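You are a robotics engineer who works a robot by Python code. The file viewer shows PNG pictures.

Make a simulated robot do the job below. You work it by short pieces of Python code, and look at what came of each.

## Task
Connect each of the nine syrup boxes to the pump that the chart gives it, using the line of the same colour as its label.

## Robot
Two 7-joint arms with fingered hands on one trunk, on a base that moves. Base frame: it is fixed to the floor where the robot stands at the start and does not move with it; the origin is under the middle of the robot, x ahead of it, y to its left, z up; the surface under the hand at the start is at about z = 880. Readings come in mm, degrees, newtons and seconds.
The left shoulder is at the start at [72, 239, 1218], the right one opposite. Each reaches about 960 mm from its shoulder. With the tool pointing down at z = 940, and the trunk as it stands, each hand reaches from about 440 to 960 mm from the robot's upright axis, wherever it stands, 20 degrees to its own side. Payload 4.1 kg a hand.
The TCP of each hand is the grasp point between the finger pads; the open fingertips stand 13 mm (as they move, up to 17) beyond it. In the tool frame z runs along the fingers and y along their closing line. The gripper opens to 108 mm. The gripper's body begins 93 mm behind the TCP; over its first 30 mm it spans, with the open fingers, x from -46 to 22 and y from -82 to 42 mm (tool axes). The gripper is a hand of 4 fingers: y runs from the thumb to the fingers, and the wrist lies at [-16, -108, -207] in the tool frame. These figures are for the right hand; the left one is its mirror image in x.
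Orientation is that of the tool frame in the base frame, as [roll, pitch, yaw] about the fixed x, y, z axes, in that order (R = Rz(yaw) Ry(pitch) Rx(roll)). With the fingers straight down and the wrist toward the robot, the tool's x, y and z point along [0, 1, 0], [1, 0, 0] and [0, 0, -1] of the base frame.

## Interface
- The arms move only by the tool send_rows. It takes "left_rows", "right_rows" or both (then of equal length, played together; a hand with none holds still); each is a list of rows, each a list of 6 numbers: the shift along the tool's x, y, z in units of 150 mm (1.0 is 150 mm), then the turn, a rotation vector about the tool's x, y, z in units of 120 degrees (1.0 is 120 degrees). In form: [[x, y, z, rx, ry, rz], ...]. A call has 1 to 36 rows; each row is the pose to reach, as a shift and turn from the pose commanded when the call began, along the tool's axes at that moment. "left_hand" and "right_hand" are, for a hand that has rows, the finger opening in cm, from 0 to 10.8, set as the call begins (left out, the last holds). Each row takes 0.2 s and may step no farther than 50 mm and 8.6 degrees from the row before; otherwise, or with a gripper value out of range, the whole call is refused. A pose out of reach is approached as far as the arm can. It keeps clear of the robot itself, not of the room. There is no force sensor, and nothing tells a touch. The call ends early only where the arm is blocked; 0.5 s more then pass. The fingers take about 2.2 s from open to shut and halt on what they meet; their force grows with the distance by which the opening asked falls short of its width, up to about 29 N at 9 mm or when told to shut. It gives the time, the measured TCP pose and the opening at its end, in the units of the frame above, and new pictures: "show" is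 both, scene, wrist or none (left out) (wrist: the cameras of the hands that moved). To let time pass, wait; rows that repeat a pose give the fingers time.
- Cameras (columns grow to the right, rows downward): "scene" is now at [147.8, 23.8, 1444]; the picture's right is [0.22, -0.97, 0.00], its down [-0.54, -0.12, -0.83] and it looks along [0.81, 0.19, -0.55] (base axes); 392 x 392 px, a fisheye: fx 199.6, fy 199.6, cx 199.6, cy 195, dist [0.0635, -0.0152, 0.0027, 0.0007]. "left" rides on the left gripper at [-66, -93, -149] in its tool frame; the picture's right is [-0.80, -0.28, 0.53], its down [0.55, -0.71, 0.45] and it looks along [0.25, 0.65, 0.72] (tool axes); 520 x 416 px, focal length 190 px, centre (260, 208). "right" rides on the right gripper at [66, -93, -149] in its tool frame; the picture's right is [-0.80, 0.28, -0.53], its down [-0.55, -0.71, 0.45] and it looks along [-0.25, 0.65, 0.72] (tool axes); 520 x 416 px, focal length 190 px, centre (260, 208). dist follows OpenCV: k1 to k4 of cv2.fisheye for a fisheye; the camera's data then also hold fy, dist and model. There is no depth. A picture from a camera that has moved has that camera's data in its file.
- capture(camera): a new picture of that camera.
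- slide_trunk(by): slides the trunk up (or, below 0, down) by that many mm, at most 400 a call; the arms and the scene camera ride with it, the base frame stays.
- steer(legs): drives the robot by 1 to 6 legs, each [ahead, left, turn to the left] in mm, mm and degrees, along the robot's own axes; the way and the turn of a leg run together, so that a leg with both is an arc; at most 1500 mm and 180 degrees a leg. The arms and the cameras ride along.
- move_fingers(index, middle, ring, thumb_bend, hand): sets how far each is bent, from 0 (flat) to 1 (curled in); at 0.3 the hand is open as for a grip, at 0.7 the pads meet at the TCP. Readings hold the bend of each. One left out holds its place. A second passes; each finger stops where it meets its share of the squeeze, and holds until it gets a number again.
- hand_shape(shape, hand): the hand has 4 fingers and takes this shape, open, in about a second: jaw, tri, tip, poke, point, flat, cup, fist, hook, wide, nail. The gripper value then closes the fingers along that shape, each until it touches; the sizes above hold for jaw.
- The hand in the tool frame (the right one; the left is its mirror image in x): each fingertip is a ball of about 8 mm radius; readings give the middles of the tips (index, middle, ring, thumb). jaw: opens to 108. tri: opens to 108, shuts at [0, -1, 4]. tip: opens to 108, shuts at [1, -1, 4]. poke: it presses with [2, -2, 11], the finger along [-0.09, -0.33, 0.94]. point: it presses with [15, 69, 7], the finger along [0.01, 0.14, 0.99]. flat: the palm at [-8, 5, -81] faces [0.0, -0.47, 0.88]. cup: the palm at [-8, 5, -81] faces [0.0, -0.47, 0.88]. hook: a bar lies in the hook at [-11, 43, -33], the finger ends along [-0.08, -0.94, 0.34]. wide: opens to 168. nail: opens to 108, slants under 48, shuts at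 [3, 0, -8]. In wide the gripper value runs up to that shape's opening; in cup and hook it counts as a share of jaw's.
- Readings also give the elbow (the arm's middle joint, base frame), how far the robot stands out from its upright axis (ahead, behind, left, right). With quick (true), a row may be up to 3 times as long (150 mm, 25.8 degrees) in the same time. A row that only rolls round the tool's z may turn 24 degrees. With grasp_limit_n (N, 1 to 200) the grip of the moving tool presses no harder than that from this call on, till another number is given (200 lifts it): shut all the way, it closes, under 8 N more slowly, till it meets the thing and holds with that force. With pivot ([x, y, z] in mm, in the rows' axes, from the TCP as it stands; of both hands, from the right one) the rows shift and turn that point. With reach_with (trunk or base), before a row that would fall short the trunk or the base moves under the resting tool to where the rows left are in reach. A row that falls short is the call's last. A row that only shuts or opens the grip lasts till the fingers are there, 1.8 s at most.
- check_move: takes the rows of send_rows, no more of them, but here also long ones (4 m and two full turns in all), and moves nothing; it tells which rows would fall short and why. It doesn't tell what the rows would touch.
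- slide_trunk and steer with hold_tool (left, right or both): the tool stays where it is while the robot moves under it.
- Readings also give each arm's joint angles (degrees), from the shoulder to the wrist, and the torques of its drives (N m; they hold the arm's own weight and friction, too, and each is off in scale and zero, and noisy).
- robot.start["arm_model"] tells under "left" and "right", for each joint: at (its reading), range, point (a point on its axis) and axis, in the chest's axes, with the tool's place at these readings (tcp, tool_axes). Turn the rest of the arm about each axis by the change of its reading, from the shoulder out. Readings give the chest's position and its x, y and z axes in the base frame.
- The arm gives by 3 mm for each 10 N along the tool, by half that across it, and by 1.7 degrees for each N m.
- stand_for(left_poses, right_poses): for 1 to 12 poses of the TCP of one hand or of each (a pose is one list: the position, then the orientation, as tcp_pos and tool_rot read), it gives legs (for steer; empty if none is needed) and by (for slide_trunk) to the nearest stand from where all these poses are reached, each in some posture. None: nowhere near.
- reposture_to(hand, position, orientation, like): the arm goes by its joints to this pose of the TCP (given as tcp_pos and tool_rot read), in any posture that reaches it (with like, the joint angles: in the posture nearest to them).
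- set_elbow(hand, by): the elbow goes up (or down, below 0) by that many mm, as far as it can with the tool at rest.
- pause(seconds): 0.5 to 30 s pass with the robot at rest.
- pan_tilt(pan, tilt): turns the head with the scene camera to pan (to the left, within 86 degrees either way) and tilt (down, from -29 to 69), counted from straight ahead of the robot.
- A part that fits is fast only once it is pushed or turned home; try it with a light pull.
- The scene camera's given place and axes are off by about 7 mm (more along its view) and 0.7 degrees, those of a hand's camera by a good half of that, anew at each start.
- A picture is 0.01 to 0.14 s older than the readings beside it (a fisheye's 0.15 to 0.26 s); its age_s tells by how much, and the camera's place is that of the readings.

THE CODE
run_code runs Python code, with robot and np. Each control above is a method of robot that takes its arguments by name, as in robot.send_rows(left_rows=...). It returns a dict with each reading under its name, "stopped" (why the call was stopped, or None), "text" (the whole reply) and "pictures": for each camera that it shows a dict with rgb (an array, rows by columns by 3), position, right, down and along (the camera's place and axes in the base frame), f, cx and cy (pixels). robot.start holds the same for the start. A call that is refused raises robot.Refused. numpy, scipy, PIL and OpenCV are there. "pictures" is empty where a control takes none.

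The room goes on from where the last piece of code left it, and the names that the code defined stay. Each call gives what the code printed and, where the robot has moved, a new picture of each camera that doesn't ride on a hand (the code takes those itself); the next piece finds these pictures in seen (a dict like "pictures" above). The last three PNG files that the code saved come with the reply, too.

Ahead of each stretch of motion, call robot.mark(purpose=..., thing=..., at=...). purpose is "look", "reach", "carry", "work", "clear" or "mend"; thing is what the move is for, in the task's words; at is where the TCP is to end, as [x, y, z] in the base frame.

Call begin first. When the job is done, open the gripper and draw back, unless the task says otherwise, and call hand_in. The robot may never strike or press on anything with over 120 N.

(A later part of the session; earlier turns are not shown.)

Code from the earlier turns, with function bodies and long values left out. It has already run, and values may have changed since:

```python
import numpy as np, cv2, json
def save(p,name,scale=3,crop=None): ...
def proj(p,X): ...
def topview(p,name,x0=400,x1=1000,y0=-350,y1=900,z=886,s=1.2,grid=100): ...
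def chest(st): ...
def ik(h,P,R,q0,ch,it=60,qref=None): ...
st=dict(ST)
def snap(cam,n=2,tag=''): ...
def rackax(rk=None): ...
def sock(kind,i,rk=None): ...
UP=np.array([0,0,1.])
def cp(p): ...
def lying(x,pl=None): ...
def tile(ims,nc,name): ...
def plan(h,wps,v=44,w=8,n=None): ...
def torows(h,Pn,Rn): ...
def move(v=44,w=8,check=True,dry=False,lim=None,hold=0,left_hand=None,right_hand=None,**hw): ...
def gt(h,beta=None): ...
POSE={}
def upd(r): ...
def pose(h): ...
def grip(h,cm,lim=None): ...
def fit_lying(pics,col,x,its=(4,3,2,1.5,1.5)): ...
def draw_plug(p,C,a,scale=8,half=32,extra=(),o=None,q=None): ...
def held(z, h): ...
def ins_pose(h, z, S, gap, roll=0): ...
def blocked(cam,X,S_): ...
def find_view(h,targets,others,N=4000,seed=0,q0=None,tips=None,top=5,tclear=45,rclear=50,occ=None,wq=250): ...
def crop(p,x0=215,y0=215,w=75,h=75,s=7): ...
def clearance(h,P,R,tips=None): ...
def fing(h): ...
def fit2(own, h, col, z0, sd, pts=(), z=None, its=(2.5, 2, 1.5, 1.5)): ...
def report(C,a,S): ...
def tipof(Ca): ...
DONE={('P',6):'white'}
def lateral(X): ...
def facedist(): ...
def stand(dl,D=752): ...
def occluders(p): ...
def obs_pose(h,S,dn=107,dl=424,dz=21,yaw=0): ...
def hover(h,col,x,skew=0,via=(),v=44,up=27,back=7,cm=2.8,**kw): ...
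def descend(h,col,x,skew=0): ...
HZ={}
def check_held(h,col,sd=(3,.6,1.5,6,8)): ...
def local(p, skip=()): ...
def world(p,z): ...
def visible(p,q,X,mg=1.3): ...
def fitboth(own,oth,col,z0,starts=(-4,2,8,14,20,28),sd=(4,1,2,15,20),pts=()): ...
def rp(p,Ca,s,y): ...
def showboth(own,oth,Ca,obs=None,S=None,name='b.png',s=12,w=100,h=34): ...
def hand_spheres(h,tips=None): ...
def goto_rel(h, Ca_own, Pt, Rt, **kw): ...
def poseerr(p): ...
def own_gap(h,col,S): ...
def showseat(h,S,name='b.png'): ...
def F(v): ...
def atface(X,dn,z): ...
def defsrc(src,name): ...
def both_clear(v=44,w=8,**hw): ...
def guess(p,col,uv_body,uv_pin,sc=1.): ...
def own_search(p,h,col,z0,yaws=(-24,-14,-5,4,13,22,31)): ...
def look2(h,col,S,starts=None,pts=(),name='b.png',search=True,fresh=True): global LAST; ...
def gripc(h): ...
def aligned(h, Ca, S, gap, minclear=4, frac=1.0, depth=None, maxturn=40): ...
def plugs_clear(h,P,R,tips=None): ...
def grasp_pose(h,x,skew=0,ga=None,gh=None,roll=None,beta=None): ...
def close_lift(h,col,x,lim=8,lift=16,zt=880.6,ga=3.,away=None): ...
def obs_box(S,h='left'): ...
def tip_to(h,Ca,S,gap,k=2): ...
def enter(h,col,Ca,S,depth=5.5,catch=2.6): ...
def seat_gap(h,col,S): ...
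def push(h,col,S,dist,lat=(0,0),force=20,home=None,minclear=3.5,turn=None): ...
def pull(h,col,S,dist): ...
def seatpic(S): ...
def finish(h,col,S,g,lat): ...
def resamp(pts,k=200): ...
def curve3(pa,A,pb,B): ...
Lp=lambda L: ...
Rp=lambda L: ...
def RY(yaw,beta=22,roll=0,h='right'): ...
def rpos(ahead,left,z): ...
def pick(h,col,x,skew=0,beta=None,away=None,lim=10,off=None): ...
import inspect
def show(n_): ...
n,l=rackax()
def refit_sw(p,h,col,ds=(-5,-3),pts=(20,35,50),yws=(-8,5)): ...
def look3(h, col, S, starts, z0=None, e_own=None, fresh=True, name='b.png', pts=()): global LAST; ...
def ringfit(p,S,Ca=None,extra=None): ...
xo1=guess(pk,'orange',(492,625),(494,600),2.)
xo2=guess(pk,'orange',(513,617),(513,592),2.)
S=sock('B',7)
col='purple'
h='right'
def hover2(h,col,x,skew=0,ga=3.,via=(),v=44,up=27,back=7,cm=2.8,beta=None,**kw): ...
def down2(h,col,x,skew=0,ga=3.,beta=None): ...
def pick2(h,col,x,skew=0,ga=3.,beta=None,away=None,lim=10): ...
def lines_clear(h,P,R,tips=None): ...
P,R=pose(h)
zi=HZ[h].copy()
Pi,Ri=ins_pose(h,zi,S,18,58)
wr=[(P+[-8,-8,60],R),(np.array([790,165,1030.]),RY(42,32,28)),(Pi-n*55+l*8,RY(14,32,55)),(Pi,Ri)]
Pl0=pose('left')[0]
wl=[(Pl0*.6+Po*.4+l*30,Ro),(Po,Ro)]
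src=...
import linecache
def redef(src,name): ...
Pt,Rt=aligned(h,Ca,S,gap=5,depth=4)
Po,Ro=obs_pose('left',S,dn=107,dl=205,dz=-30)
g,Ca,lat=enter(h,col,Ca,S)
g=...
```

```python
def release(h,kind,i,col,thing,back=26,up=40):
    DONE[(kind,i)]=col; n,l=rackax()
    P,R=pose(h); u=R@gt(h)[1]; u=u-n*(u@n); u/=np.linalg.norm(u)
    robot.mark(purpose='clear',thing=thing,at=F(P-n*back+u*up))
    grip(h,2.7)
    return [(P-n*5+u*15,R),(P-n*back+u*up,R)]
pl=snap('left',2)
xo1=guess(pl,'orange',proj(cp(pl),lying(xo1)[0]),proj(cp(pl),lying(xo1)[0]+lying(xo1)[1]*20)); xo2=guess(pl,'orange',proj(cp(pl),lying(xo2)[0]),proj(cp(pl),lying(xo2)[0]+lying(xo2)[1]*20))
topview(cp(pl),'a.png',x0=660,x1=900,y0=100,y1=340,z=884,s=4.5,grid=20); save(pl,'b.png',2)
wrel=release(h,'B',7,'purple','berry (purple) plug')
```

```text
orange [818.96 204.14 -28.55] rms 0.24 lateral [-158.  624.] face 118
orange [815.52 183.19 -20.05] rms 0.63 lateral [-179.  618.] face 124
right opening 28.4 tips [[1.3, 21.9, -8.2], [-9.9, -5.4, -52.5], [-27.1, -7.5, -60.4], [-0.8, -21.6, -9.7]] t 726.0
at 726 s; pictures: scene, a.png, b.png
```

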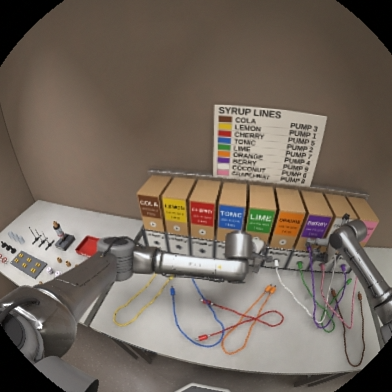

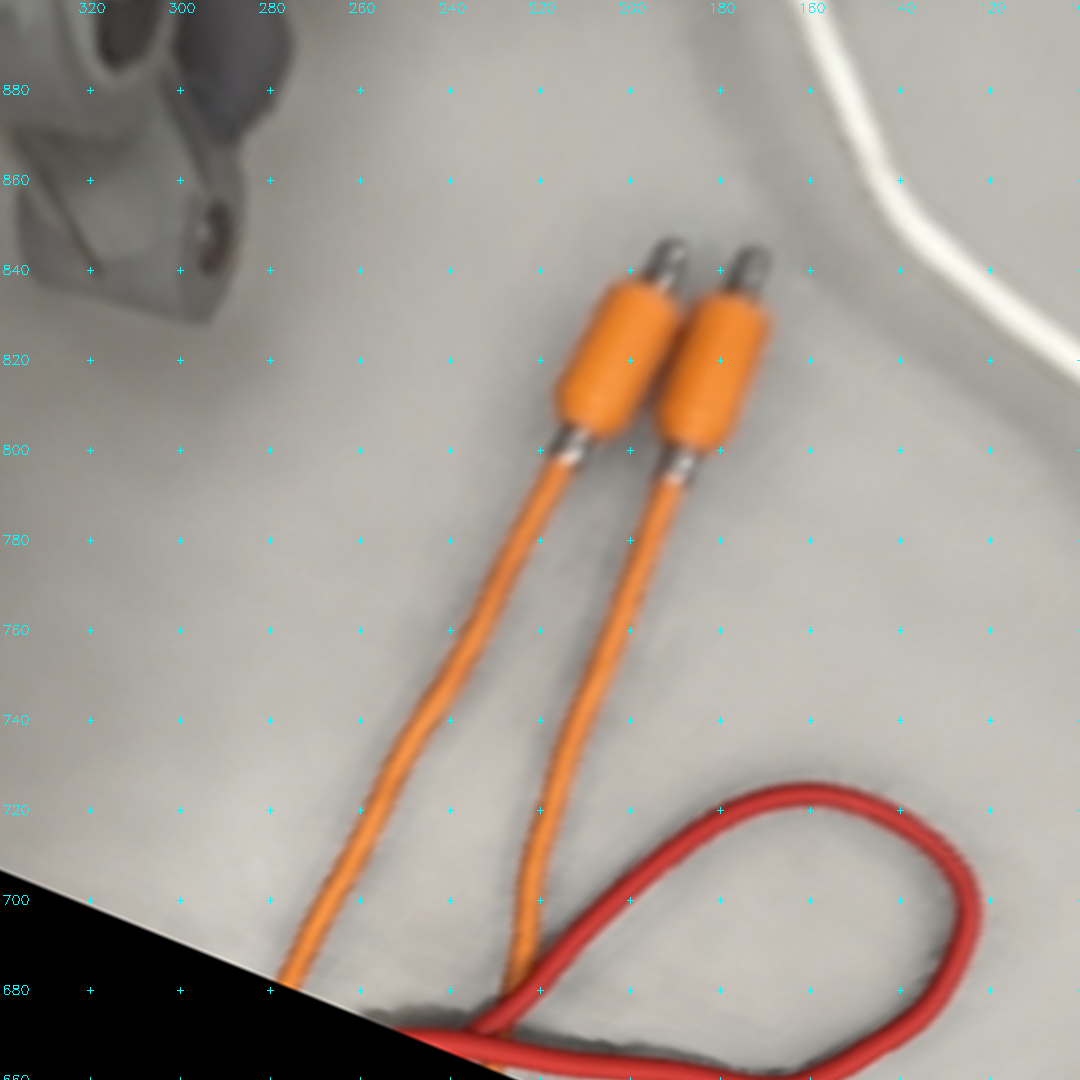

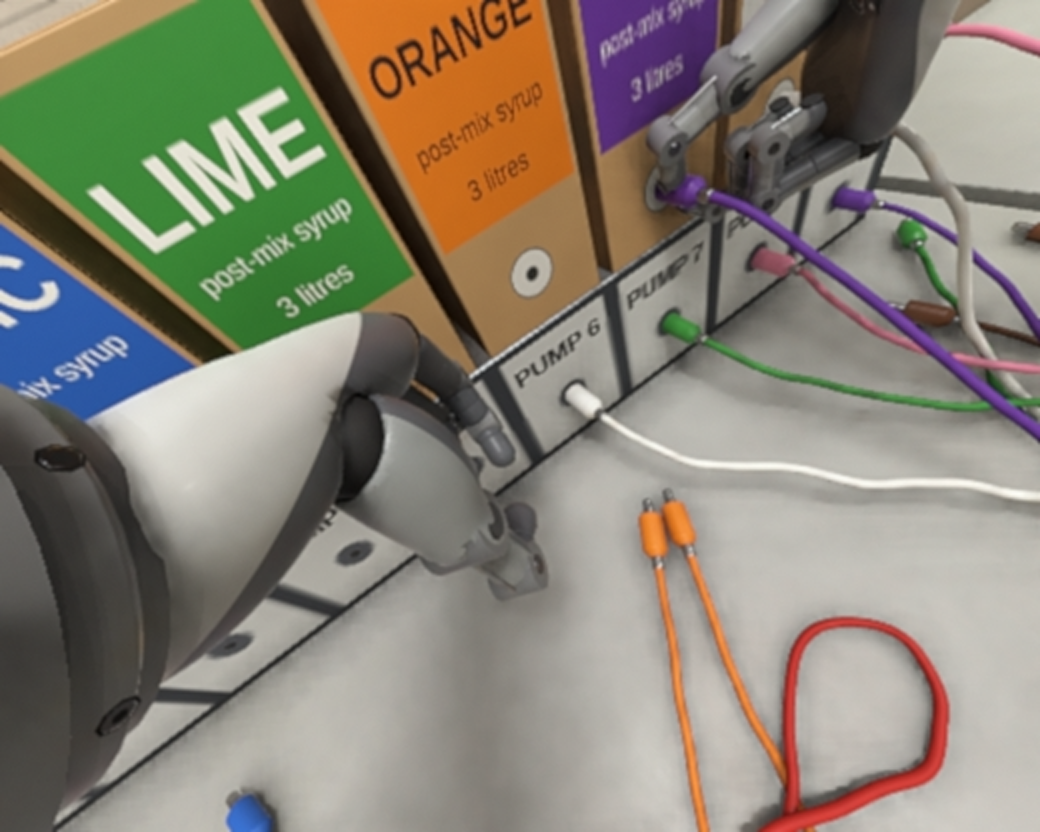

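```python
Rh=RY(-35,24,0,'left'); Ph=np.array([758,236.5,881.5])
wl=[(np.array([775,255,985.]),RY(-50,24,0,'left')),(Ph+[-3,2,24],Rh)]
wr=wrel+[(np.array([845,10,1150.]),RY(15,32,35)),(np.array([810,-30,1170.]),RY(10,32,12))]
both_clear(right=wr,left=wl,v=26,w=7); move(right=wr,left=wl,v=26,w=7,dry=True)
for Pq,Rq in ((Ph,Rh),(np.array([755,335,895.]),RY(10,24,0,'left'))):
    print(np.round(ik('left',Pq,Rq,st['left_joint angles'],chest(st))[0]))
for sk in (0,10,20):
    Pg,Rg=grasp_pose('right',xo2,sk); 
    for d_ in (0,112):
        c,C=chest(st); q,e,er,pts=ik('right',Pg,Rg,st['right_joint angles'],(c+l*d_,C)); print(sk,d_,np.round(q),round(e),np.round(pts[3]),lines_clear('right',Pg,Rg))
```

```text
arms, rack, table, plugs: [[181, 203, 218, 210, 204, 191, 181, 177, 178, 174, 173], [10, 24, 46, 63, 80, 96, 109, 120, 130, 140, 143], [147, 142, 135, 129, 122, 115, 103, 82, 58, 34, 26], [8, 19, 27, 39, 57, 80, 104, 120, 131, 135, 137]]
11 rows every row is in reach
left fingertips at the last pose, as now bent (base frame): [[764.0, 254.0, 911.0], [727.0, 251.0, 947.0], [709.0, 260.0, 947.0], [739.0, 223.0, 912.0]]
right fingertips at the last pose, as now bent (base frame): [[810.0, -53.0, 1173.0], [775.0, -41.0, 1209.0], [755.0, -40.0, 1208.0], [801.0, -11.0, 1182.0]]
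0 [ 937.25   75.02 1060.99] [ 31.81  39.38 -21.21  91.01  52.65 -81.79 143.54] 0 0 elbow [ 526.76 -130.54 1189.32]
3 [ 892.92   34.95 1102.21] [ 25.9   42.82 -15.3  104.79  48.03 -90.66 141.17] 0 0 elbow [ 494.07 -161.48 1184.83]
6 [ 843.67    8.21 1150.57] [ 22.52  51.53 -17.9  120.48  41.76 -96.19 140.85] 0 0 elbow [ 469.88 -208.4  1213.23]
9 [ 813.49  -26.01 1168.01] [  22.99   54.16  -25.83  127.93   25.47 -108.92  143.17] 0 0 elbow [ 469.06 -217.16 1223.71]
10 [ 810.  -30. 1170.] [  22.66   53.06  -25.83  128.32   22.43 -111.05  141.72] 0 0 elbow [ 468.41 -212.81 1217.45]
0 [ 820.49  269.35 1027.67] [ 53.15  23.17 -73.36  94.89  21.44 -60.42  84.09] 0 0 elbow [ 533.85  640.28 1223.26]
3 [ 799.56  262.75 1008.04] [ 42.64  15.2  -67.59  94.7    5.18 -74.8   98.12] 0 0 elbow [ 490.48  600.19 1157.58]
6 [778.21 255.14 982.8 ] [ 32.11   4.02 -61.54  89.08 -11.39 -84.84 108.11] 0 0 elbow [ 435.39  533.78 1105.5 ]
9 [757.16 240.26 913.95] [ 23.92  -7.75 -58.03  72.14 -26.92 -84.17 120.9 ] 0 0 elbow [ 385.62  458.41 1084.95]
10 [755.  238.5 905.5] [ 23.21  -9.11 -57.41  69.74 -28.54 -83.65 122.44] 0 0 elbow [ 381.25  449.78 1084.77]
[ 23. -10. -58.  64. -29. -80. 125.]
[ 26. -20. -36.  52. -40. -99. 148.]
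0 0 [ 25. -16.  -8.  51. -56. -93. 156.] 0 [ 433.  198. 1102.] {'P6': 4.0}
0 112 [ 21. -11.   1.  61. -57. -86. 145.] 0 [ 409.  264. 1082.] {'P6': 4.0}
10 0 [ 20. -13. -14.  59. -54. -89. 147.] 0 [ 410.  174. 1083.] {'P6': 4.3}
10 112 [ 16.  -7.  -5.  67. -53. -82. 137.] 0 [ 386.  239. 1067.] {'P6': 4.3}
20 0 [ 16. -10. -19.  66. -51. -84. 140.] 0 [ 390.  148. 1069.] {'P6': 5.1}
20 112 [ 12.  -4. -10.  73. -49. -77. 130.] 0 [ 366.  214. 1057.] {'P6': 5.1}
at 726 s; pictures: scene
```

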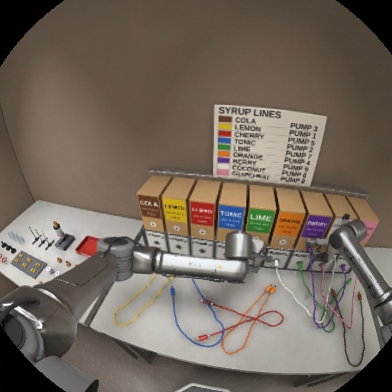

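```python
wr=wrel+[(np.array([865,25,1130.]),RY(14,32,42)),(np.array([825,0,1150.]),RY(10,32,25))]
robot.mark(purpose='reach',thing='orange line (part its two plugs)',at=F(Ph))
move(right=wr,left=wl,v=26,w=7,left_hand=1.4)
pl=snap('left',1); pr=snap('right',1)
im=crop(pl,200,190,120,110,8)
for X_ in (Ph*[1,1,0]+[0,0,883.3],):
    u=(proj(cp(pl),X_)-[200,190]+.5)*8; cv2.drawMarker(im,tuple(int(t) for t in u),(0,255,0),cv2.MARKER_CROSS,15,1)
tile([im],1,'a.png'); save(pr,'b.png',2); print(fing('left'))
```

```text
right at [ 825.94   -1.85 1150.74] off [ 0.94 -1.85  0.74] 0.5 deg open 28.1 q [ 25  59 -29 126  36 -98 153] elbow z 1252.6
left at [753.88 237.35 905.17] off [-1.12 -1.15 -0.33] 0.3 deg open 13.9 q [ 34  -1 -74  74 -11 -90 137] elbow z 1111.0
t 728.7 open 13.9 idx [-1.4, 15.2, -7.4] th [-0.8, -15.4, -9.0] mid z -51.2
at 729 s; pictures: scene, a.png, b.png
```

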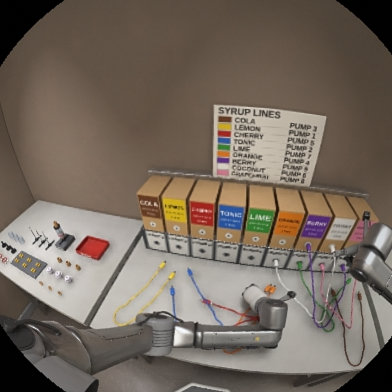

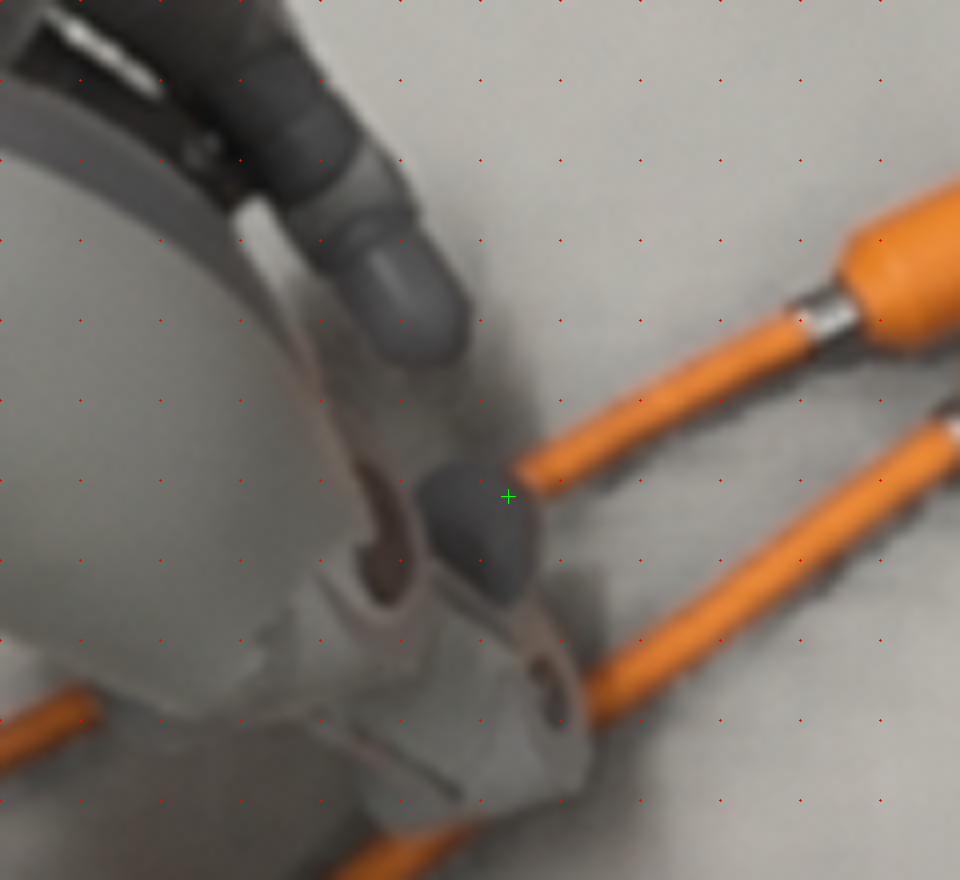

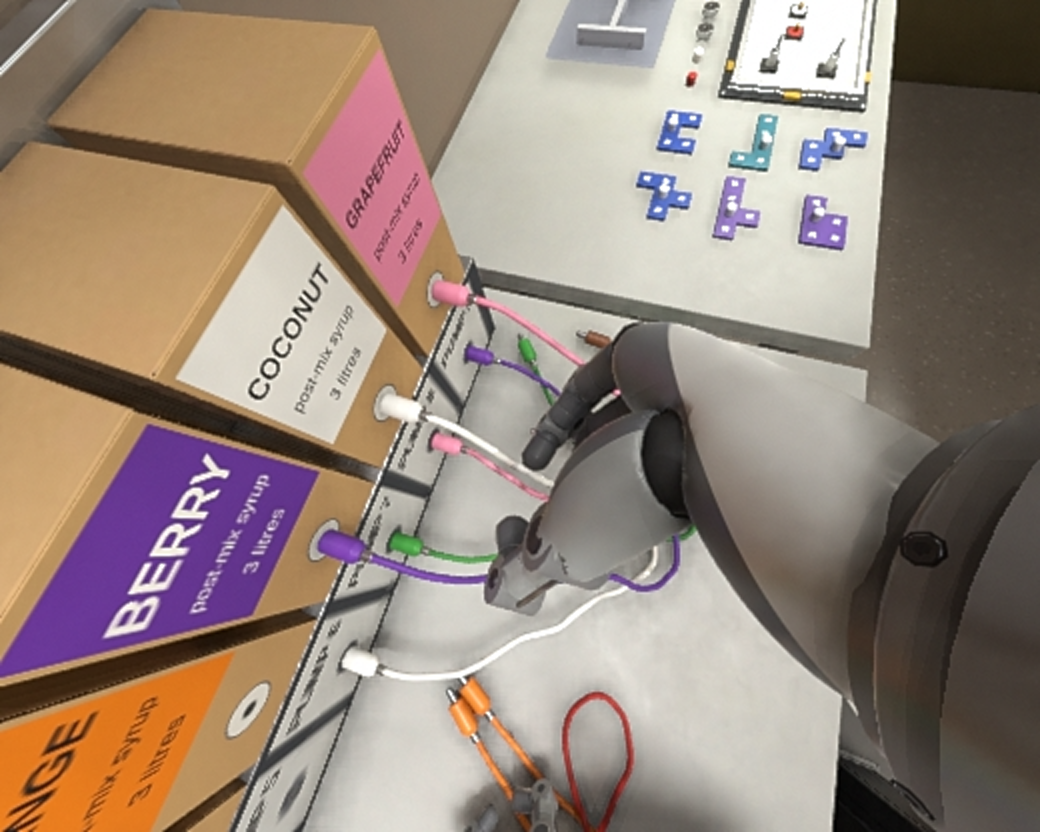

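```python
move(left=[(Ph+[.8,1,0],Rh)],v=11)
p0=snap('left',1)
upd(robot.send_rows(left_rows=[[0]*6]*4,left_hand=0,grasp_limit_n=8)); print(fing('left'))
P_,R_=pose('left'); move(left=[(P_+[1,5,10],R_),(P_+[2,22,15],R_)],v=10)
p1=snap('left',1); tile([crop(p0,200,170,150,130,6),crop(p1,200,170,150,130,6)],2,'a.png'); print(fing('left'))
```

```text
left at [759.3  237.07 881.38] off [ 0.5  -0.43 -0.12] 0.5 deg open 14.4 q [ 36  -1 -78  70  -8 -86 141] elbow z 1115.6
t 731.2 open 0.3 idx [-2.5, 7.5, -7.1] th [-1.6, -10.4, -8.1] mid z -52.1
left at [761.59 260.58 895.36] off [ 0.55  1.54 -1.16] 0.2 deg open 0.3 q [ 36   3 -77  76  -7 -88 139] elbow z 1116.0
t 732.7 open 0.3 idx [-2.8, 8.2, -6.1] th [-1.6, -10.4, -8.1] mid z -60.3
at 733 s; pictures: scene, a.png
```

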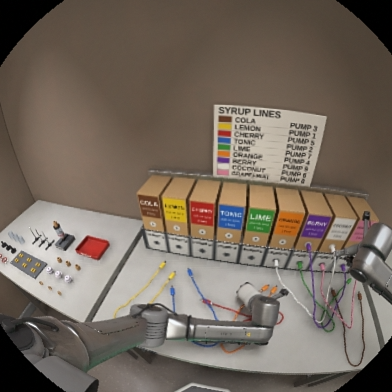

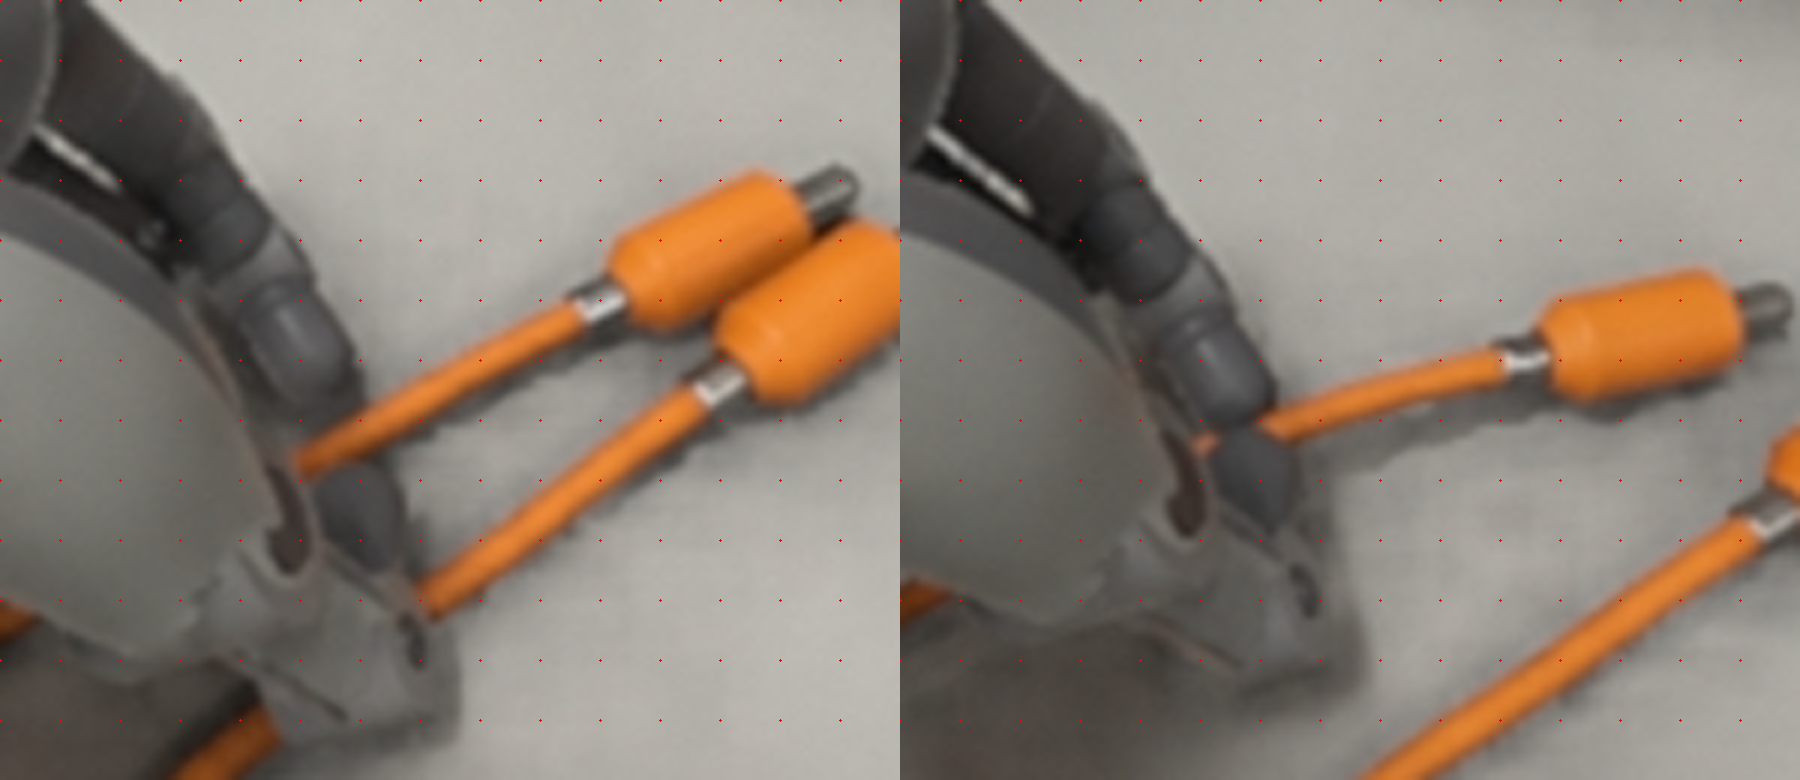

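```python
Rl=RY(3,24,0,'left')
wl=[(np.array([760,295,912.]),RY(-15,24,0,'left')),(np.array([753,332,908.]),Rl),(np.array([751,333,885.]),Rl)]
robot.mark(purpose='carry',thing='orange line (part its two plugs)',at=[751,333,885])
move(left=wl,v=18,w=7)
robot.mark(purpose='clear',thing='orange line',at=[745,340,960])
grip('left',1.6)
p1=snap('left',1); save(p1,'a.png',2)
```

```text
left at [751.13 332.95 883.58] off [ 0.13 -0.05 -1.42] 0.2 deg open 0.3 q [  39   -2  -74   66    4 -107  167] elbow z 1125.7
left opening 17.3 tips [[-1.4, 16.5, -7.8], [10.5, -3.7, -52.0], [26.6, -7.6, -60.3], [-0.4, -16.7, -9.1]] t 736.1
at 736 s; pictures: scene, a.png
```

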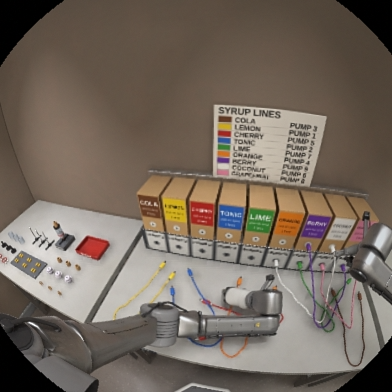

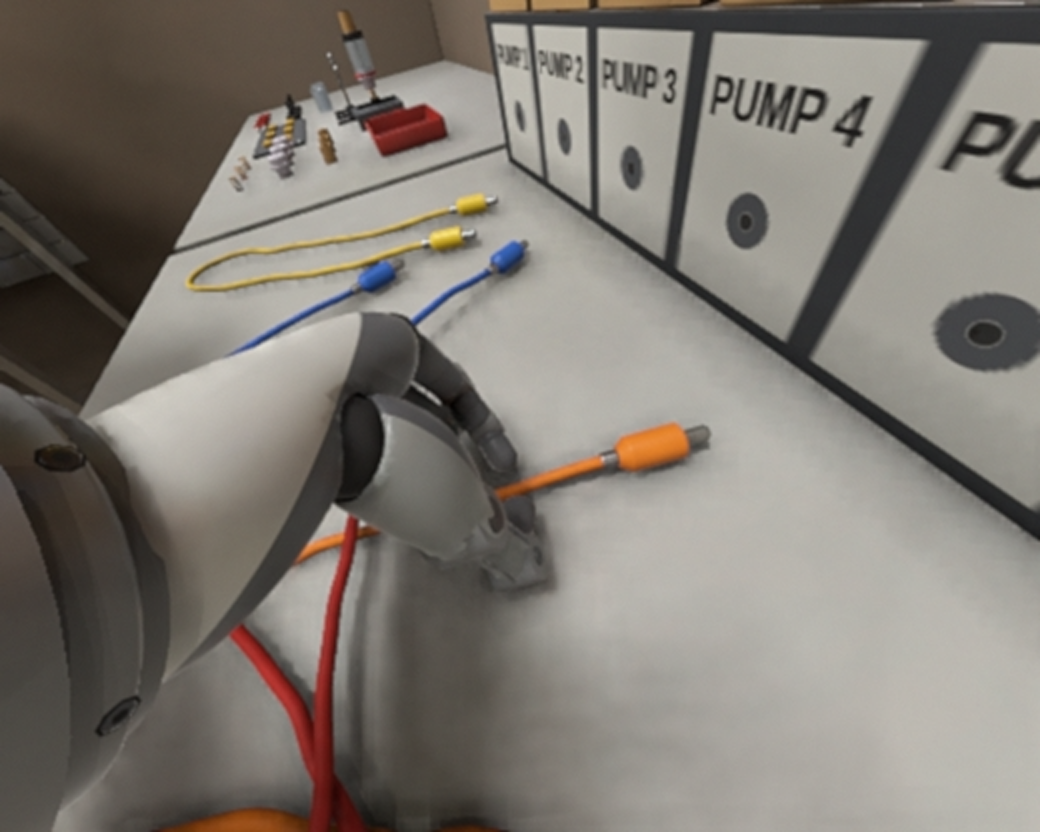

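```python
xo1=guess(p1,'orange',(655,446),(700,435),2.)
S=sock('B',6); col='orange'; h='right'; x=xo2.copy(); sk=14
P_,R_=pose('left'); Po,Ro=obs_box(S); Pw=Po+l*190-n*40+UP*10
wl=[(P_+[-3,2,45],R_),(np.array([760,450,1050.]),RY(-35,26,0,'left')),(Pw,Ro)]
Pg,Rg=grasp_pose(h,x,sk)
via=[(np.array([800,60,1140.]),RY(6,32,15)),(np.array([785,170,1050.]),RY(0,32,0))]
wr=via+[(Pg+[0,0,27]-lying(x)[1]*7,Rg)]
both_clear(right=wr,left=wl,v=30,w=7); move(right=wr,left=wl,v=30,w=7,dry=True)
```

```text
orange [820.49 329.5   -1.59] rms 0.47 lateral [-33. 643.] face 100
arms, rack, table, plugs: [[160, 131, 107, 93, 76, 58, 55, 56, 56, 49, 52, 67, 89, 115, 127, 138, 149, 153], [137, 142, 147, 145, 137, 128, 120, 113, 110, 107, 105, 103, 101, 101, 100, 97, 93, 92], [19, 47, 70, 91, 112, 132, 136, 135, 134, 136, 139, 135, 115, 94, 74, 54, 33, 26], [127, 134, 134, 129, 124, 121, 120, 122, 123, 126, 129, 129, 116, 104, 96, 90, 89, 90]]
18 rows right hand would fall short: row 6, 7, 8, 9, 10, 11, 12, 13, 14, 15, 16 (row 6: joint 6, 7 at its end (1 is at the shoulder); short by 11.0 mm and 2.0 degrees; the last pose is in reach with the trunk moved by -100.0 mm; with reach_with the robot looks for a place from which the rows are in reach)
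left fingertips at the last pose, as now bent (base frame): [[761.0, 533.0, 1131.0], [743.0, 559.0, 1170.0], [741.0, 578.0, 1173.0], [729.0, 539.0, 1131.0]]
right fingertips at the last pose, as now bent (base frame): [[798.0, 168.0, 914.0], [769.0, 198.0, 945.0], [751.0, 203.0, 943.0], [802.0, 212.0, 914.0]]
0 [ 821.59    8.14 1148.5 ] [  24.39   52.83  -27.56  125.78   31.01 -103.95  150.08] 0 0 elbow [ 475.26 -210.17 1220.07]
3 [ 801.8    63.92 1131.35] [  25.77   35.12  -32.11  124.16    8.8  -114.    144.14] 26 6 elbow [ 490.99 -114.94 1148.67]
6 [ 792.72  113.7  1095.92] [  18.12   -7.33  -11.53  108.18  -43.79 -105.83  104.74] 0 0 elbow [ 408.59  131.84 1071.82]
9 [ 788.02  157.6  1052.85] [ 15.33 -13.41 -14.8   96.98 -54.89 -99.58 112.69] 0 0 elbow [ 381.34  168.02 1073.26]
12 [793.28 176.37 994.76] [ 14.79 -13.07 -17.03  85.62 -55.48 -96.43 124.52] 0 0 elbow [ 378.32  166.25 1071.83]
15 [802.21 183.97 933.97] [ 16.08 -12.51 -17.    73.57 -54.04 -92.25 135.62] 0 0 elbow [ 386.52  164.45 1073.59]
17 [806.27 187.26 906.6 ] [ 17.35 -12.44 -16.72  67.31 -53.44 -90.16 140.74] 0 0 elbow [ 393.76  165.62 1076.2 ]
0 [750.14 333.99 899.23] [  30.03   -7.69  -57.66   63.78  -16.75 -105.55  153.14] 0 0 elbow [ 417.64  456.27 1103.4 ]
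3 [752.25 374.96 970.87] [ 16.91 -10.54 -38.63  82.84 -41.1  -97.33 118.83] 0 0 elbow [ 350.5   446.09 1073.91]
6 [ 758.25  433.43 1032.5 ] [ 14.57  -1.95 -33.28 103.4  -31.15 -91.77  92.62] 0 0 elbow [ 337.66  505.09 1061.43]
9 [ 756.89  469.63 1066.37] [ 15.91   8.59 -30.09 114.87 -13.21 -89.46  74.62] 0 0 elbow [ 343.38  577.15 1066.55]
12 [ 752.62  496.57 1088.84] [ 19.25  23.13 -29.55 121.26   8.49 -85.62  63.87] 0 0 elbow [ 355.42  671.24 1098.11]
15 [ 748.36  523.5  1111.31] [ 25.06  41.12 -32.16 123.35  32.08 -75.23  54.96] 0 0 elbow [ 368.19  771.93 1171.75]
17 [ 746.44  535.62 1121.42] [ 28.9   49.22 -35.03 122.86  42.71 -68.7   49.29] 0 0 elbow [ 373.73  808.84 1217.03]
at 736 s; pictures: scene
```

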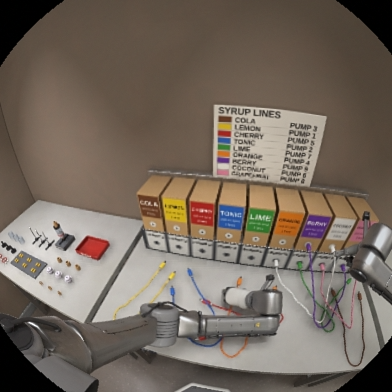

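```python
for sk in (14,20):
  for yw in (25,35):
    Pg,Rg=grasp_pose(h,x,sk)
    via=[(np.array([810,70,1135.]),RY(yw,32,18)),(np.array([800,160,1020.]),RY(yw*.7,32,5))]
    wr=via+[(Pg+[0,0,27]-lying(x)[1]*7,Rg),(Pg,Rg)]
    pl_=plan(h,wr,30,7); print(sk,yw,robot.check_move(right_rows=torows(h,*pl_))['text'][:230])
```

```text
14 25 right hand would fall short: row 9, 10, 11, 12, 13, 14 (row 9: the arm would meet the other arm; short by 17.0 mm and 3.0 degrees; the last pose is in reach with the trunk moved by -150.0 mm; with reach_with the robot looks for a 
14 35 right hand would fall short: row 10, 11, 12, 13, 14, 15 (row 10: the arm would meet the other arm; short by 17.0 mm and 4.0 degrees; the last pose is in reach with the trunk moved by -150.0 mm; with reach_with the robot looks for 
20 25 right hand would fall short: row 9, 10, 11, 12, 13, 14 (row 9: the arm would meet the other arm; short by 17.0 mm and 2.0 degrees; the last pose is in reach with the trunk moved by -150.0 mm; with reach_with the robot looks for a 
20 35 right hand would fall short: row 10, 11, 12, 13, 14, 15 (row 10: the arm would meet the other arm; short by 11.0 mm and 2.0 degrees; the last pose is in reach with the trunk moved by -150.0 mm; with reach_with the robot looks for
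at 736 s; pictures: scene
```

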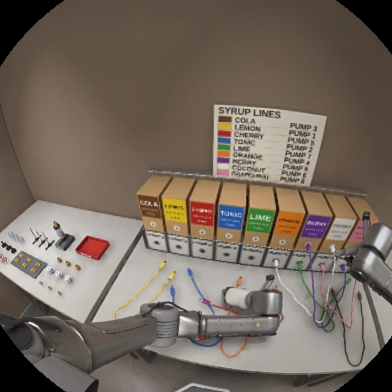

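```python
def chk(v=30,w=7,**hw):
    pl={h:plan(h,wps,v,w) for h,wps in hw.items()}; n_=max(len(p[0]) for p in pl.values())
    pl={h:(p if len(p[0])==n_ else plan(h,hw[h],v,w,n_)) for h,p in pl.items()}
    t=robot.check_move(**{h+'_rows':torows(h,*p) for h,p in pl.items()})['text']; return '%d rows: '%n_+t.split('\n')[0][:260]
for sk in (14,20):
  for yw in (25,38):
    Pg,Rg=grasp_pose(h,x,sk)
    via=[(np.array([815,40,1140.]),RY(yw,32,22)),(np.array([800,150,1020.]),RY(yw*.7,32,5))]
    wr=via+[(Pg+[0,0,27]-lying(x)[1]*7,Rg)]
    print(sk,yw,chk(right=wr,left=wl))
```

```text
14 25 18 rows: every row is in reach
14 38 18 rows: every row is in reach
20 25 18 rows: every row is in reach
20 38 18 rows: every row is in reach
at 736 s; pictures: scene
```

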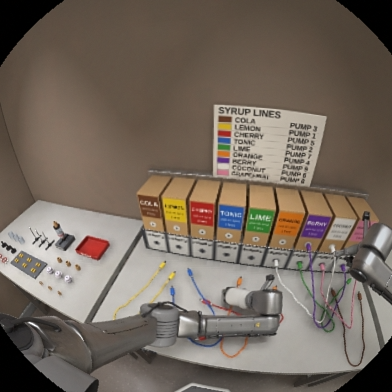

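```python
def path_lines(h,wps,v=30,w=7):
    Pn,Rn=plan(h,wps,v,w); out={}
    for P_,R_ in zip(Pn,Rn):
        for k,d in lines_clear(h,P_,R_).items(): out[k]=min(out.get(k,99),d)
    return out
sk=16; Pg,Rg=grasp_pose(h,x,sk)
via=[(np.array([815,40,1140.]),RY(25,32,22)),(np.array([795,150,1020.]),RY(17,32,5))]
wr=via+[(Pg+[0,0,27]-lying(x)[1]*7,Rg)]
cl=both_clear(right=wr,left=wl,v=30,w=7); print(path_lines(h,wr))
assert cl[:,0].min()>45
robot.mark(purpose='reach',thing='orange line, plug for the orange box',at=F(Pg))
x,im,p=hover2(h,col,x,sk,via=via,v=30,w=7,left=wl)
tile([im,crop(p,190,190,120,120,6)],2,'a.png')
```

```text
arms, rack, table, plugs: [[164, 149, 144, 136, 130, 129, 133, 139, 140, 136, 132, 134, 140, 151, 160, 158, 158, 157], [133, 131, 130, 130, 131, 128, 120, 113, 110, 107, 105, 103, 101, 101, 100, 97, 93, 92], [19, 47, 70, 91, 112, 132, 136, 135, 134, 136, 139, 123, 106, 88, 70, 51, 33, 26], [123, 120, 119, 113, 105, 99, 95, 92, 92, 96, 102, 110, 112, 102, 94, 90, 90, 91]]
{'P6': 10.2}
right at [804.73 187.92 906.12] off [-1.55  0.56 -0.48] 0.1 deg open 28.8 q [  25    9  -49   77  -19 -106  158] elbow z 1084.3
left at [ 748.14  535.   1123.07] off [ 1.7  -0.62  1.66] 0.3 deg open 16.9 q [ 54  68 -74 124  38 -45  76] elbow z 1377.7
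plug [817.65 177.54 -23.58] rms 0.66 moved [ 2.13 -5.65 -3.53]
at 741 s; pictures: scene, a.png
```

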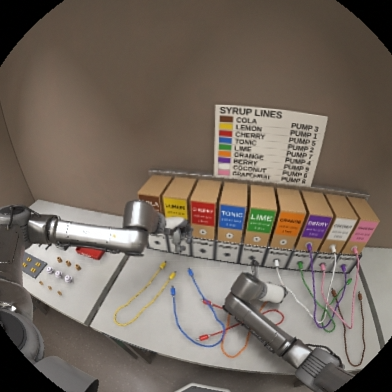

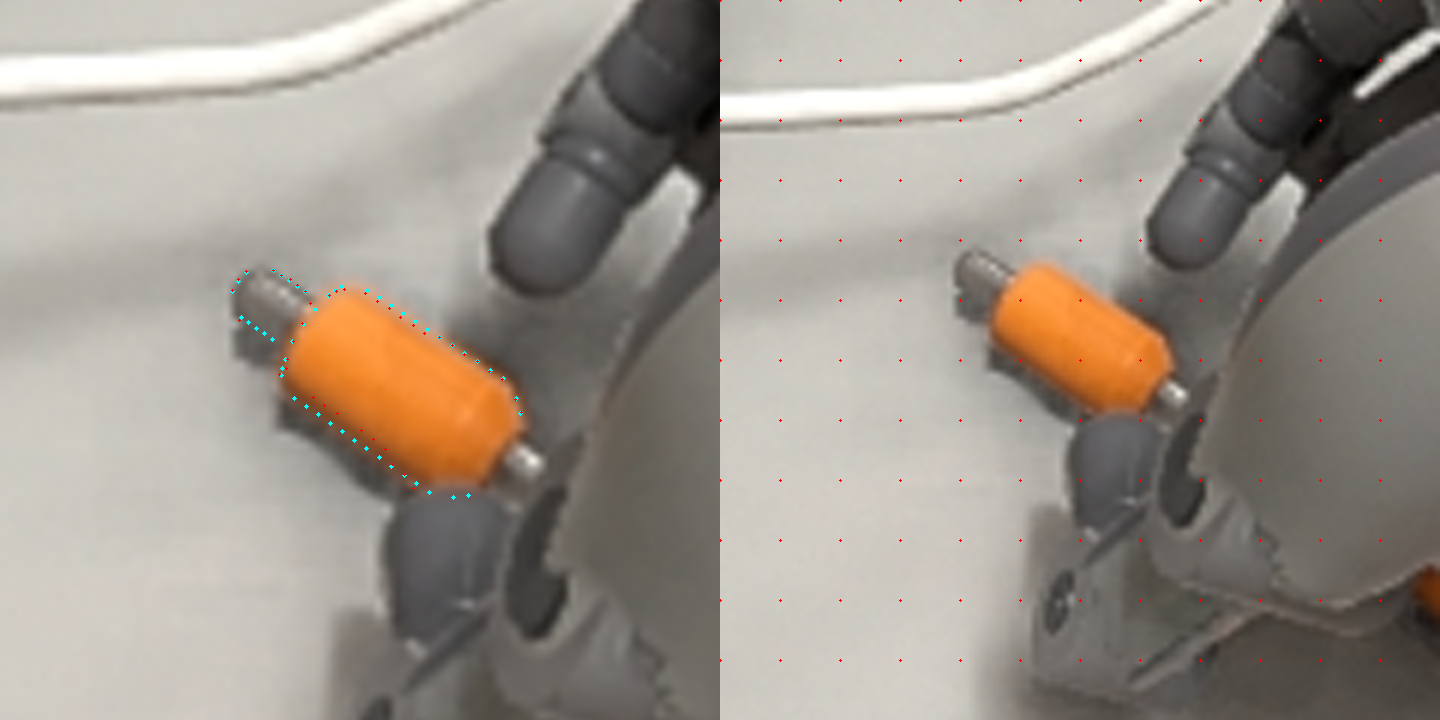

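```python
p=snap(h,2); print(local(p)); pl=snap('left',2); print(local(pl))
x2,e,obs=fit_lying([p],col,x); print(x2,e)
x3,e3,obs3=fit_lying([p,pl],col,x2); print(x3,e3)
tile([draw_plug(p,*lying(x2),12,32,o=obs[0]),draw_plug(pl,*lying(x3),24,16,o=obs3[1])],2,'a.png')
```

```text
0
(['P1', 'P4', 'P5', 'B4', 'B5', 'B6'], [0.14, -0.16, -0.83, -0.01, 0.02, 0.01], 0.07)
[817.66 177.61 -23.46] 0.5995041462814897
[817.66 177.91 -22.55] 0.5333206195253302
at 741 s; pictures: a.png
```

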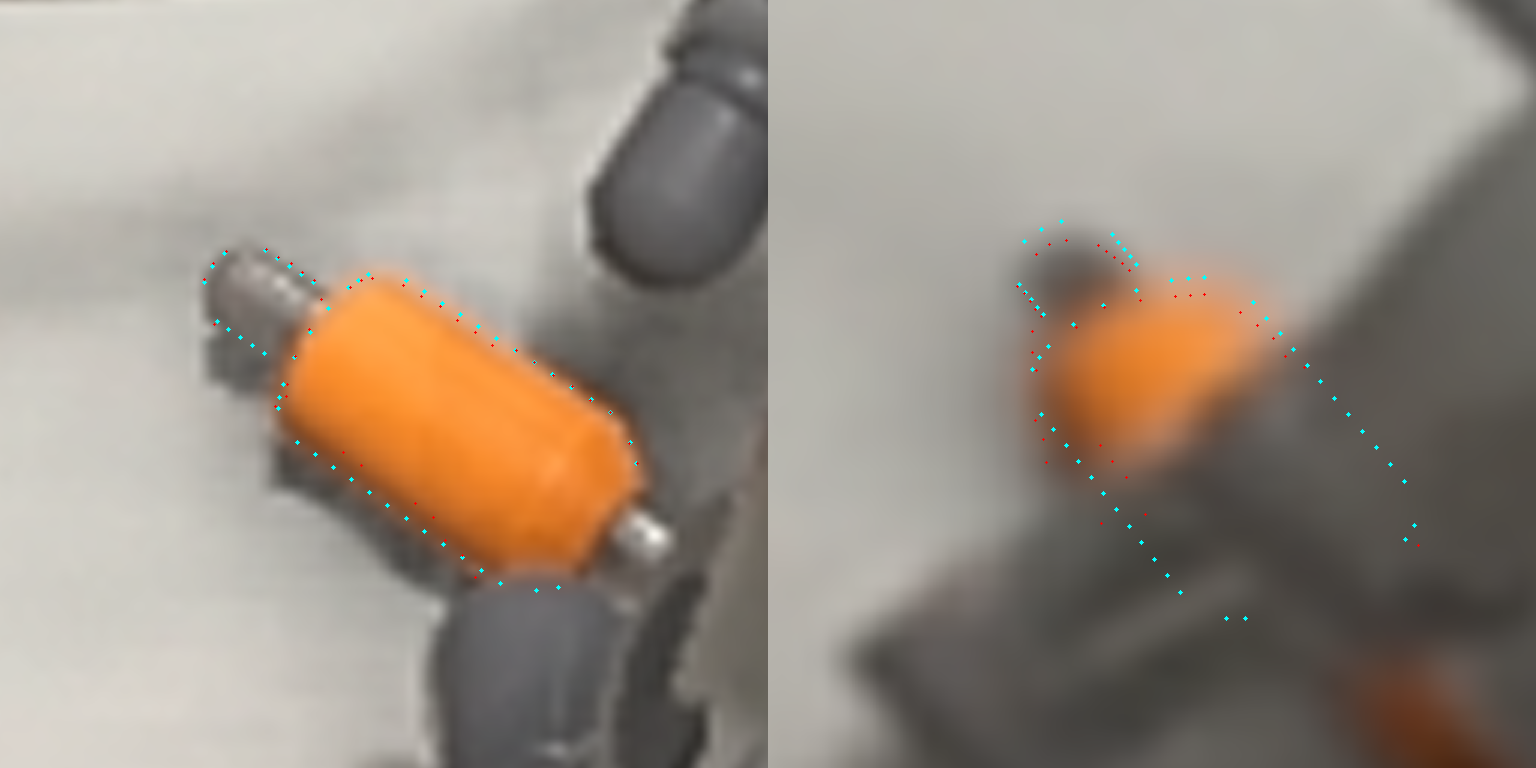

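```python
x=x3; x=pick2(h,col,x,18,ga=3,lim=10)
```

```text
right at [814.12 180.24 881.55] off [-0.97  0.36  1.95] 0.1 deg open 29.2 q [  25    8  -49   71  -19 -102  160] elbow z 1084.9
plug [816.83 178.27 -24.2 ] rms 0.37 in tool [ 2.87  1.75  7.64 19.55 -0.1 ] t 742.0 open 29.2 idx [1.3, 21.9, -8.2] th [-0.1, -22.1, -9.2] mid z -50.6
[814.41 177.12 880.08] t 743.6 open 18.0 idx [2.6, 15.3, -7.6] th [1.5, -17.6, -10.3] mid z -57.9
lay [ 2.34 -1.33  9.12 19.64 -0.12] gripped [ 3.11  0.33  9.45 14.07 -0.39] 0.35
right at [814.04 177.91 895.26] off [-0.37  0.79 -0.82] 0.1 deg open 16.1 q [  25    9  -48   73  -19 -103  159] elbow z 1088.5
t 744.7 open 16.1 idx [2.1, 14.8, -8.0] th [1.1, -17.3, -9.0] mid z -61.6
lifted [ 3.25  0.33  9.35 14.72 -0.05] 0.40
at 745 s; pictures: scene, a.png
```

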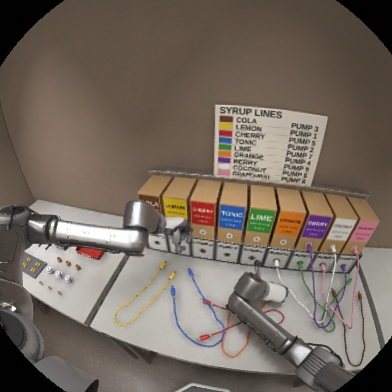

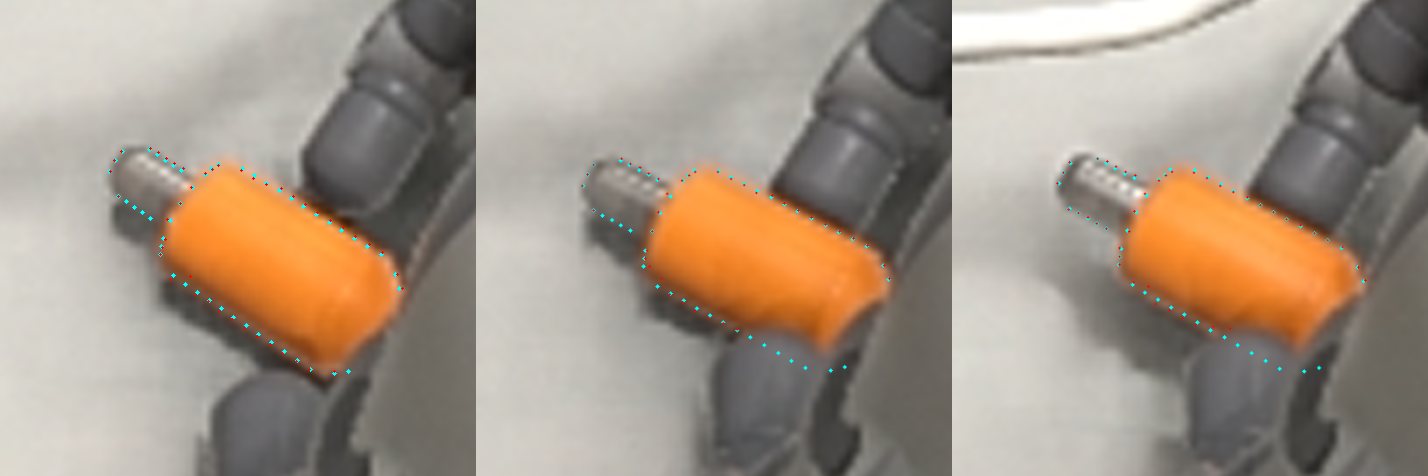

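```python
P,R=pose(h); zi=HZ[h].copy(); zi[4]=4; zi[3]=-3
Pi,Ri=ins_pose(h,zi,S,18,76); Po,Ro=obs_box(S)
wr=[(P+[-6,6,45],RY(2,32,8)),(np.array([812,195,1010.]),RY(12,32,42)),(Pi-n*45+l*3+UP*2,RY(12,32,70)),(Pi,Ri)]
Pl0=pose('left')[0]; wl=[(Pl0*.6+Po*.4+l*30,Ro),(Po,Ro)]
cl=both_clear(right=wr,left=wl,v=26,w=7); print(path_lines(h,wr),chk(26,7,right=wr,left=wl))
Pf,Rf=ins_pose(h,zi,S,-14,76); print(lines_clear(h,Pf,Rf),plugs_clear(h,Pf,Rf))
```

```text
arms, rack, table, plugs: [[166, 170, 179, 186, 187, 191, 196, 202, 195, 182, 171, 159, 148, 145], [88, 83, 79, 76, 72, 70, 67, 65, 63, 60, 58, 55, 51, 41], [28, 51, 67, 79, 90, 99, 107, 115, 122, 130, 137, 142, 140, 139], [81, 82, 83, 85, 87, 90, 94, 96, 95, 93, 86, 69, 48, 40]]
{'P6': 10.5, 'B7': 15.7} 14 rows: every row is in reach
{'B7': 8.7} {'B7': 16.5}
at 745 s; pictures: scene
```

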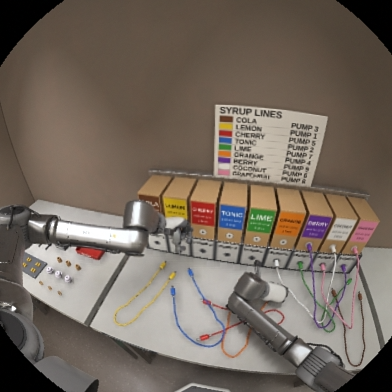

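```python
robot.mark(purpose='carry',thing='orange line to the orange box',at=F(Pi))
move(right=wr,left=wl,v=26,w=7,right_hand=0,lim=14); print(fing(h))
HZ[h][3]=-3; HZ[h][4]=8
Ca=look2(h,col,S,starts=np.arange(-10,41,6)); save(LAST[1],'a.png',2)
```

```text
right at [ 889.76  195.63 1057.17] off [-0.51 -0.02 -0.54] 0.6 deg open 12.8 q [ 25  14  -2  97  45 -90 136] elbow z 1102.3
left at [ 808.57  351.78 1110.49] off [-2.7  -0.83 -0.93] 0.3 deg open 16.9 q [ 62  40 -76 111  33 -60  84] elbow z 1315.8
t 749.0 open 12.8 idx [2.7, 12.2, -8.3] th [1.1, -13.6, -10.0] mid z -64.1
own 25.1 [ 2.33  0.99 11.63 14.59  8.5 ]
rings ([-0.13, 0.22, -0.68], 48) ([0.05, -0.04, -0.54], 48)
  score 56.4 [23.5 18.4] [ 1.49 -0.14 13.31 -9.44 42.83]
  score 54.1 [22.5 17.8] [ 1.47 -0.14 13.48 -9.98 43.11]
  score 52.2 [25.2 15.2] [ 1.62 -0.03 13.09 -8.65 41.72]
pin end: gap 24.5 left -21.3 up 6.3 | yaw -37.1 pitch 12.8
at 750 s; pictures: scene, b.png, a.png
```

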